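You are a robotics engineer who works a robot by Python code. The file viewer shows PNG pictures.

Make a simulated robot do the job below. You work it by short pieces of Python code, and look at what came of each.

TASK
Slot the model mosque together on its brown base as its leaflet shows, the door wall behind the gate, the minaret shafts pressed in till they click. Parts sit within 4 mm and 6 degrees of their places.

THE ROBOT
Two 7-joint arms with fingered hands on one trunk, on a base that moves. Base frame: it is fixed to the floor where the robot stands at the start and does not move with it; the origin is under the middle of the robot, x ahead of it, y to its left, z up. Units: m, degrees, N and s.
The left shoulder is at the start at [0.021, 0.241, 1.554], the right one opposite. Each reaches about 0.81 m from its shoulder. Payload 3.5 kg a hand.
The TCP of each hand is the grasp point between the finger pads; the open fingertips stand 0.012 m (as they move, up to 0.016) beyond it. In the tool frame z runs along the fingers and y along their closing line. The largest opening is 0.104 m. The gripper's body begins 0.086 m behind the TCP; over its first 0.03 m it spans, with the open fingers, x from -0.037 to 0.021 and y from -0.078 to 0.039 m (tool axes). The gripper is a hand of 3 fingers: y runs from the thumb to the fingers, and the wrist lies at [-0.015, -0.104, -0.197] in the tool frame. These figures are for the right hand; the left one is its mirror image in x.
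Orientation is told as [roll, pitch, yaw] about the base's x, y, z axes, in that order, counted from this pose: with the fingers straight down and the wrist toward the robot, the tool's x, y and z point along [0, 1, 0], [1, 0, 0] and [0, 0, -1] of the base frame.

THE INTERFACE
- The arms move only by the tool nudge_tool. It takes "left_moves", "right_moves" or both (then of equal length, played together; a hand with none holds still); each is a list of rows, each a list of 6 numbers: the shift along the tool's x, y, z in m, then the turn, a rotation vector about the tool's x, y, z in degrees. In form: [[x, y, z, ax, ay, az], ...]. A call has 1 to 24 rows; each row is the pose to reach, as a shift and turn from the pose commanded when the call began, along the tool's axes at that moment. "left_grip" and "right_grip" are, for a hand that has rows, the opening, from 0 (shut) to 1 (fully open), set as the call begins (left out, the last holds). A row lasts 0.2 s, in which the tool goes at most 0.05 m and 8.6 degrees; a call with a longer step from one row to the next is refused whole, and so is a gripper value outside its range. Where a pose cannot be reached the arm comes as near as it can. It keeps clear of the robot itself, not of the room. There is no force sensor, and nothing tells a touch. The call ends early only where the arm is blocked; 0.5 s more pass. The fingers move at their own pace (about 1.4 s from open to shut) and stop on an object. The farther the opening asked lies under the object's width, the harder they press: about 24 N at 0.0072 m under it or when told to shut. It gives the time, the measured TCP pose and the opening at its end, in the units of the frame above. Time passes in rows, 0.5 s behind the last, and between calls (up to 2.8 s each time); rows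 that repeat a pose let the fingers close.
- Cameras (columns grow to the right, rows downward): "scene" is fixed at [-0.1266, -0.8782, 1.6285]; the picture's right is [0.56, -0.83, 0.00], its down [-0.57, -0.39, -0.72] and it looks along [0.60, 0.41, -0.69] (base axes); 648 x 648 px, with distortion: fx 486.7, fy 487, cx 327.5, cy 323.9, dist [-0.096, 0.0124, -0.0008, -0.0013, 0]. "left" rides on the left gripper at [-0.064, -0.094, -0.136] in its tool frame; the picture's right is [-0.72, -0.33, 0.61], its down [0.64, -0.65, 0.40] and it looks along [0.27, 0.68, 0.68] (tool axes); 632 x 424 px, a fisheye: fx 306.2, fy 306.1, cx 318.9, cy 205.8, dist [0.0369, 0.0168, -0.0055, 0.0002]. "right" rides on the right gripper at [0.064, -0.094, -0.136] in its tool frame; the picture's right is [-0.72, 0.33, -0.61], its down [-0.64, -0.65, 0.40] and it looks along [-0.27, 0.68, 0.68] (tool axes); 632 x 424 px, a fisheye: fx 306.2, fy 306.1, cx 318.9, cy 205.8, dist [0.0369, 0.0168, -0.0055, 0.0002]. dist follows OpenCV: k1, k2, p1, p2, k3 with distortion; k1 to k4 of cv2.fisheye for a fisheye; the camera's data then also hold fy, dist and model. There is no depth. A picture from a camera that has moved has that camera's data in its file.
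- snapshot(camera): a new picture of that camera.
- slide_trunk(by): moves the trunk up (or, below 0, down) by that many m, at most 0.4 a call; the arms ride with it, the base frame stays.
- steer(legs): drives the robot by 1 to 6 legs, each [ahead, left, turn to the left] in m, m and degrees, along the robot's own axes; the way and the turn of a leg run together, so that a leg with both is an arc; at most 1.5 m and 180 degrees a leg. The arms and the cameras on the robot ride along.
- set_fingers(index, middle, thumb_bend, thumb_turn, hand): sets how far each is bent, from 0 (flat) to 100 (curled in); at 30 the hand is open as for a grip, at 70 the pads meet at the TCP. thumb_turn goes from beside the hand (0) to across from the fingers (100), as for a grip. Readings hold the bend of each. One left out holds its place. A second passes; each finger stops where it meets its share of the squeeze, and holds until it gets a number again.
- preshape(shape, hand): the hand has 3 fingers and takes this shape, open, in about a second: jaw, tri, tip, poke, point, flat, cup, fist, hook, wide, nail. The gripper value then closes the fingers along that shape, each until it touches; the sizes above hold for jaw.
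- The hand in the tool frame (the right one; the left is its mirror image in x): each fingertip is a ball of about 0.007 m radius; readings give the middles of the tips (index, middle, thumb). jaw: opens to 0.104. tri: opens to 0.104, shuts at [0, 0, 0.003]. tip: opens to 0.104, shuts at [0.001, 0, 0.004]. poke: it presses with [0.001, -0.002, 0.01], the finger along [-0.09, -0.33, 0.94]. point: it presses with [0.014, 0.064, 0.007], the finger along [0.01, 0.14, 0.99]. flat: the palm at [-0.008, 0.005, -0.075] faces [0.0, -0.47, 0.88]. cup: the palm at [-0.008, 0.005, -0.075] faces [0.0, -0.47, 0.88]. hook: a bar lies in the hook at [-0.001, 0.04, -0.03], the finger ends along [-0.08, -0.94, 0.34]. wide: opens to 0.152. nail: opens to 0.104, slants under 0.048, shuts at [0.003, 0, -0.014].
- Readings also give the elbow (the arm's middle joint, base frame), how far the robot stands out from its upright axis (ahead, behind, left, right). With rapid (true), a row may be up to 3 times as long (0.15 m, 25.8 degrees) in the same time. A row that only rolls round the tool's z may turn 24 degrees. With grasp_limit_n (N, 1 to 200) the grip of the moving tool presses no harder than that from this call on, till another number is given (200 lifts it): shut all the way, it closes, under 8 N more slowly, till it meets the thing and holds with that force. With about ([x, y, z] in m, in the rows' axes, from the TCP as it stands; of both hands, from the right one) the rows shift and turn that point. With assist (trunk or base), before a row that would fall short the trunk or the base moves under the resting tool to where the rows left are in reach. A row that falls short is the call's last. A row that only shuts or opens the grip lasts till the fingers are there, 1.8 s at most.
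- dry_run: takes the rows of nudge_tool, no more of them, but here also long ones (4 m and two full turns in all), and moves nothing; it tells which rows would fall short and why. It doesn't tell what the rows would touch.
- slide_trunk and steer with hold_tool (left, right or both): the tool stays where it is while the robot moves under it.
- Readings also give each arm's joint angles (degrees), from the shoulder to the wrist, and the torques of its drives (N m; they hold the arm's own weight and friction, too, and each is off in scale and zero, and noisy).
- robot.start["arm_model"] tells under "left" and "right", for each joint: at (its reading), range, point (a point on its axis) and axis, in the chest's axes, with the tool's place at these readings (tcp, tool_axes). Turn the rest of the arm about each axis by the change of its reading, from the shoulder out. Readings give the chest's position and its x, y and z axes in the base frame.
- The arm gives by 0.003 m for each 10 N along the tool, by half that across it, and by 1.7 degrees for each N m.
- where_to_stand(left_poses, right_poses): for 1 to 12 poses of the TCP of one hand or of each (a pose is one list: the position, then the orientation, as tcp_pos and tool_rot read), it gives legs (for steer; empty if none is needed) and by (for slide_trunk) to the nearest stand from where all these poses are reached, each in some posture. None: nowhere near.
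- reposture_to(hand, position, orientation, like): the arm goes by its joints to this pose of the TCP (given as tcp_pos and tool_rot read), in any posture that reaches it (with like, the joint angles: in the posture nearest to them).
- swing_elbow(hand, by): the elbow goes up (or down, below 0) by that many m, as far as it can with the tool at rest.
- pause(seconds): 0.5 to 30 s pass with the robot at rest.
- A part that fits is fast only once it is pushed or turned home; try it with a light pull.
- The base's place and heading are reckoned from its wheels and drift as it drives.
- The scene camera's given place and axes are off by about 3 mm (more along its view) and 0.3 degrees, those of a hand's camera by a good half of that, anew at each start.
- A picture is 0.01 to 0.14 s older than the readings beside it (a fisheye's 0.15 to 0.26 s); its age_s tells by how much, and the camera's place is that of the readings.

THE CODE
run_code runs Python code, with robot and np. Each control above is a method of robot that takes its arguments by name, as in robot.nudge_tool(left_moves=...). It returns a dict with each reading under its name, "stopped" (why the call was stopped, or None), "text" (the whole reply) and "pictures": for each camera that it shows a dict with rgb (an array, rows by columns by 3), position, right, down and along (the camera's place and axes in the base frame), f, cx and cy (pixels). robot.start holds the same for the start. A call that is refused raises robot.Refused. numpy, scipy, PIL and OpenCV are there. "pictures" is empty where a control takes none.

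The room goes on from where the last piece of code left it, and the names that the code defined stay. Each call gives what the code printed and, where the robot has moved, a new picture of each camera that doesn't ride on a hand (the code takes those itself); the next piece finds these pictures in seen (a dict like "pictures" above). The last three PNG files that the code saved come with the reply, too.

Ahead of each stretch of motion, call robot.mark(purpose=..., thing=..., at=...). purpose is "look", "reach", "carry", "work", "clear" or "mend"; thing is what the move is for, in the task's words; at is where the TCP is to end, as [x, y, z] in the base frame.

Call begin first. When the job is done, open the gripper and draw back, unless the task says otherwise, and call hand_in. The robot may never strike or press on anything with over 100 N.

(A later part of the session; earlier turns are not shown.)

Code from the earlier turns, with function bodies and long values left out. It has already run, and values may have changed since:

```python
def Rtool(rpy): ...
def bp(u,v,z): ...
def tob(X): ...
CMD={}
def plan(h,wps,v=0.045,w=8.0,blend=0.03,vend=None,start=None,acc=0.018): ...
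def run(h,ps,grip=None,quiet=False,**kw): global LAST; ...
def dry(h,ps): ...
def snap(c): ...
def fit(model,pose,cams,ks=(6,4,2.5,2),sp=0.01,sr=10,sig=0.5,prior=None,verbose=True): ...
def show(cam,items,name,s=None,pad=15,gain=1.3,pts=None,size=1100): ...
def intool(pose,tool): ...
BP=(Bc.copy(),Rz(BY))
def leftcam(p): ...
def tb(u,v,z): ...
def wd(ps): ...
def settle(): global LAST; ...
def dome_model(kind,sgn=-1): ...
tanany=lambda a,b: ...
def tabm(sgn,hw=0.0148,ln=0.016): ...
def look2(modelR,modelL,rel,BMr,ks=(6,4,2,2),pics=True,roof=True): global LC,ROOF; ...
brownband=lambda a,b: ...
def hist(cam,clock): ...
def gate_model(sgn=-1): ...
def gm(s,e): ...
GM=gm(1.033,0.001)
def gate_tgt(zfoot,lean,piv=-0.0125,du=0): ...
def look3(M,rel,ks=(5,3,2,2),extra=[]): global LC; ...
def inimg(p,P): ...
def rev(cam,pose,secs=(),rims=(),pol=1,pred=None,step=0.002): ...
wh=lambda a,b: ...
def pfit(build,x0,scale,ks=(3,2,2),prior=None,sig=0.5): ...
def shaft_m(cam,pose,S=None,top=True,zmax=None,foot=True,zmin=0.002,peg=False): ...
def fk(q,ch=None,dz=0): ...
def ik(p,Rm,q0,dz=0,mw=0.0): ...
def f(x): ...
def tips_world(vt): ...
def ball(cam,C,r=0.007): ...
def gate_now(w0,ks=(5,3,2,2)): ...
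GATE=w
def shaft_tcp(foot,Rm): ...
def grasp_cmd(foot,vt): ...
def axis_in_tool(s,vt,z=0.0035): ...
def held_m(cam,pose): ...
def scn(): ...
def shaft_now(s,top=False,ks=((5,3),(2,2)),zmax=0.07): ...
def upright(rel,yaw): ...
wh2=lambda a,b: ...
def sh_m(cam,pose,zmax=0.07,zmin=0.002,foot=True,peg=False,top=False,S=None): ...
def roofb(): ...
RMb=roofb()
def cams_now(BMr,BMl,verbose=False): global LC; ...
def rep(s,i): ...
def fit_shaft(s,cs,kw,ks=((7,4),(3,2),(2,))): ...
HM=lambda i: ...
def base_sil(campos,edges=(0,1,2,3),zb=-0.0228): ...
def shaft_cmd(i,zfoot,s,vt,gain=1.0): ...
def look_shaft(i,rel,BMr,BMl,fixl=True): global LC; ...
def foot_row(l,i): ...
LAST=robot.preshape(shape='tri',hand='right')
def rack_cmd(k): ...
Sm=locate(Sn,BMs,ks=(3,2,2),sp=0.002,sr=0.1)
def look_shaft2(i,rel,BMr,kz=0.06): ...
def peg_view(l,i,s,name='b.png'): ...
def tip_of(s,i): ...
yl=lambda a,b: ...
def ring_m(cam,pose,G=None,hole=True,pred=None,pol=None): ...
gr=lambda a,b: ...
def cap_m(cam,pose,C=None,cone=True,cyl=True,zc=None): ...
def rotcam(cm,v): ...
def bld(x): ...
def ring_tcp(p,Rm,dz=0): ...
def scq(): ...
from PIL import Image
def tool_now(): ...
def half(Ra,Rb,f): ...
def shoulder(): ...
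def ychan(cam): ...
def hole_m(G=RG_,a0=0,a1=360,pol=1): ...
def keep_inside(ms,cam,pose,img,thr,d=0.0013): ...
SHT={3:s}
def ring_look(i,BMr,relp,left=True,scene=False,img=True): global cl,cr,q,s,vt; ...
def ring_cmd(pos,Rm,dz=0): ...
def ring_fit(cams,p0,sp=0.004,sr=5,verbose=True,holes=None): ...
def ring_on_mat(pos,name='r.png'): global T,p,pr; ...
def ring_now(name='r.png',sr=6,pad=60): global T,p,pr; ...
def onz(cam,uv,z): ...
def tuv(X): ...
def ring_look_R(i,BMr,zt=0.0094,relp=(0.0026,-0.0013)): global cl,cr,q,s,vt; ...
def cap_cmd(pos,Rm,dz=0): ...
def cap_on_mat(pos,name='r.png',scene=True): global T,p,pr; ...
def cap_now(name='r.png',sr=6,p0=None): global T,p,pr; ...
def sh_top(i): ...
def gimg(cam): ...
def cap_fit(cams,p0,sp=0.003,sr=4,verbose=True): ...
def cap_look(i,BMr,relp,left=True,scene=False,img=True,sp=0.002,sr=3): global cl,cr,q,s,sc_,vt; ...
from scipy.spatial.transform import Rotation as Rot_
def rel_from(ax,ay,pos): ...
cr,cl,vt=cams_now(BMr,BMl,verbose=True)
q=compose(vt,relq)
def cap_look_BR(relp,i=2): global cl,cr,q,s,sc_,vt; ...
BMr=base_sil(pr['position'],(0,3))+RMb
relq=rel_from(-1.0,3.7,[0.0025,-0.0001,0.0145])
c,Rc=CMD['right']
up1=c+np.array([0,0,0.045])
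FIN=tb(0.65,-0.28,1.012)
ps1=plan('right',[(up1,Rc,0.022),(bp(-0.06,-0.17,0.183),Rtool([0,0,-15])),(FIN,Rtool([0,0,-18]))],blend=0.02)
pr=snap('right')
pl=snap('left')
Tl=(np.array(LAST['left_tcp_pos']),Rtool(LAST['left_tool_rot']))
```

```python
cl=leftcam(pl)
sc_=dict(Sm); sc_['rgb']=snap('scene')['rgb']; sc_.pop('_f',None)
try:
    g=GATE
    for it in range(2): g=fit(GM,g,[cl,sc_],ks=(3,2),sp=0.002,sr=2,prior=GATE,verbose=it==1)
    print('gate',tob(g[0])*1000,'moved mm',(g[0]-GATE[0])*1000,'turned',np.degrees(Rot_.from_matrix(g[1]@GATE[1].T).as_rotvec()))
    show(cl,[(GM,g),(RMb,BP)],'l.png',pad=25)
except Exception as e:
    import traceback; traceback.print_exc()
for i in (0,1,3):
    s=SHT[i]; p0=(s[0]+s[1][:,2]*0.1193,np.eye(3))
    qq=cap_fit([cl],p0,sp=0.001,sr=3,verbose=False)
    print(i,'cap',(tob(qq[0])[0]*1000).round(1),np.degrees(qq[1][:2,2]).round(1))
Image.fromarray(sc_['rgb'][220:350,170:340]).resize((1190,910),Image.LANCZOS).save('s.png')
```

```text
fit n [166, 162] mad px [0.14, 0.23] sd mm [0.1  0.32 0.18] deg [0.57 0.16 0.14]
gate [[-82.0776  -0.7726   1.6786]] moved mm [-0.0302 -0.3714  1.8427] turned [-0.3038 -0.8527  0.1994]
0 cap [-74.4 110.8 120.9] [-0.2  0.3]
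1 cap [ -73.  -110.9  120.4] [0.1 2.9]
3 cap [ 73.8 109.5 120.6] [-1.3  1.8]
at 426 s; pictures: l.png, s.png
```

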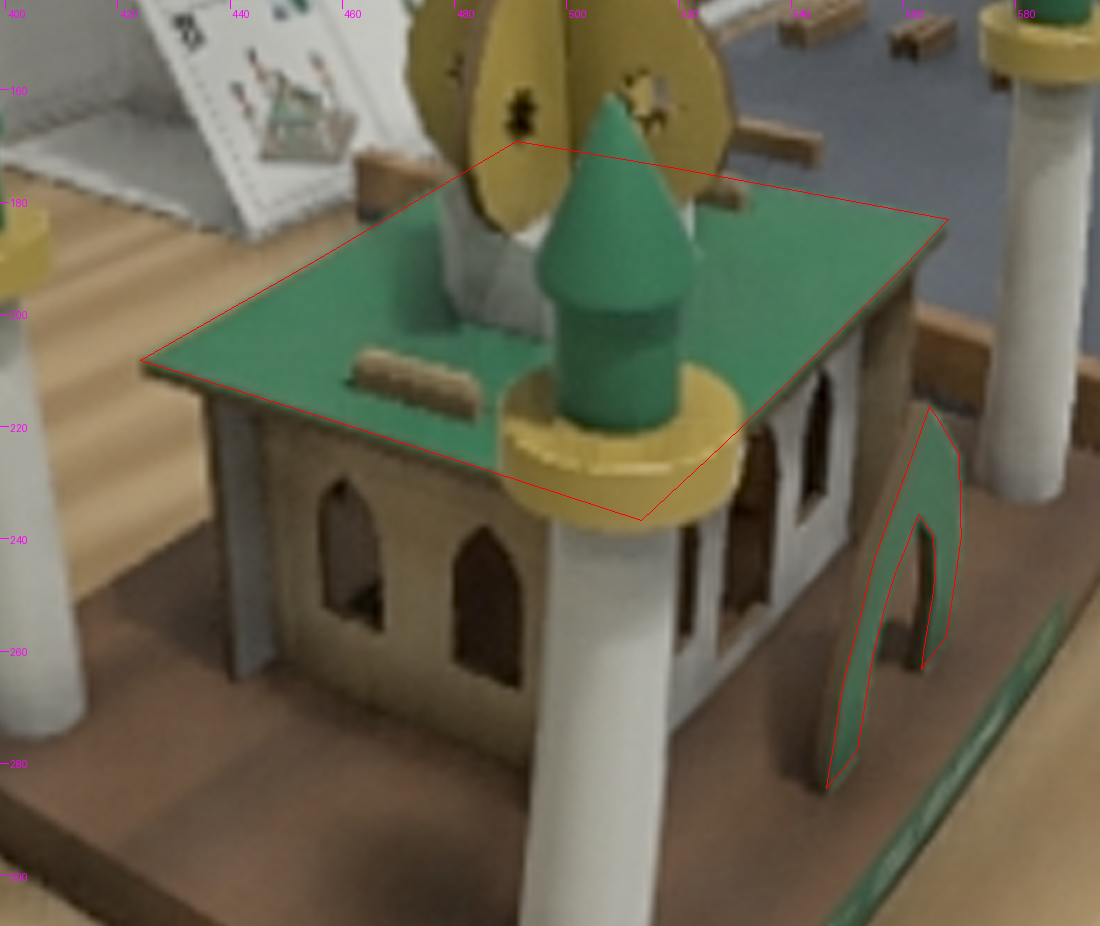

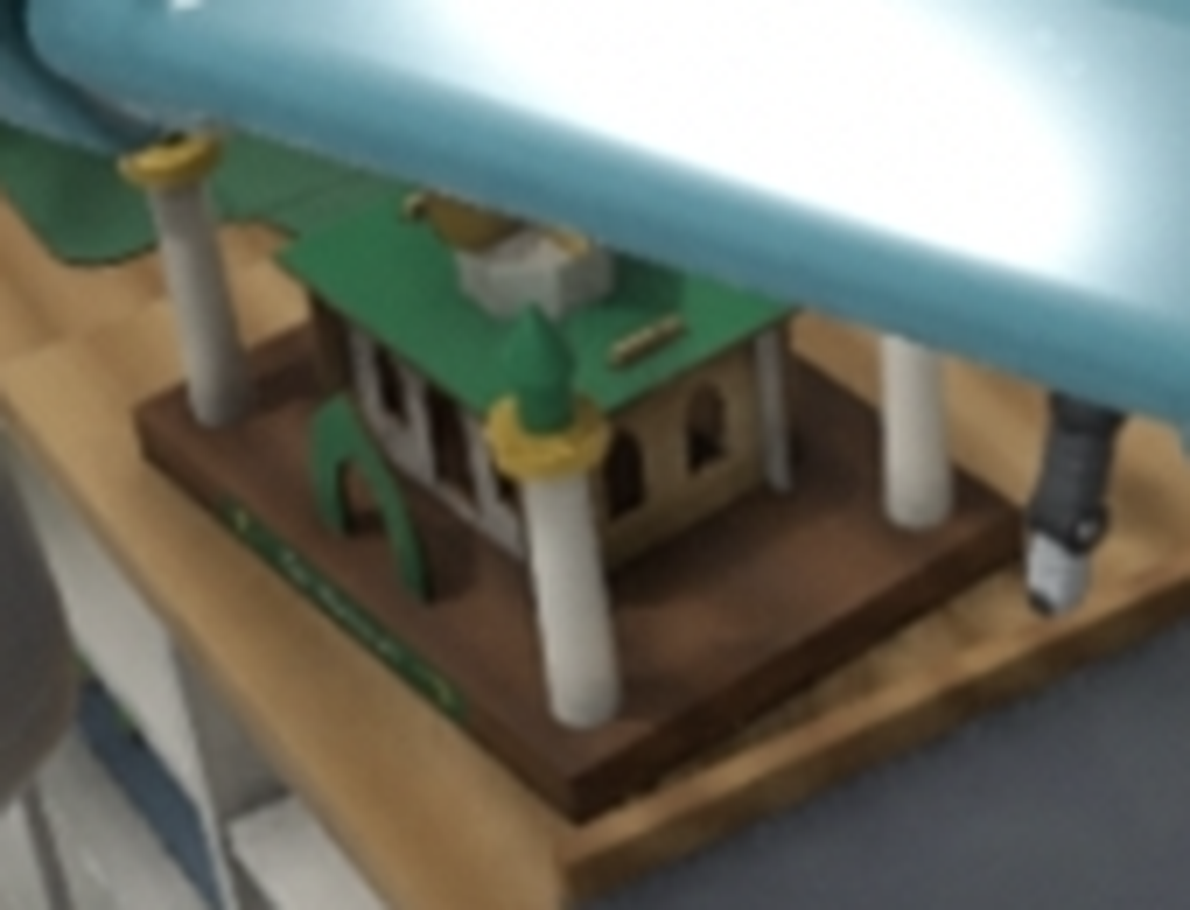

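Request:
hand_in()

```text
Handed in.
```

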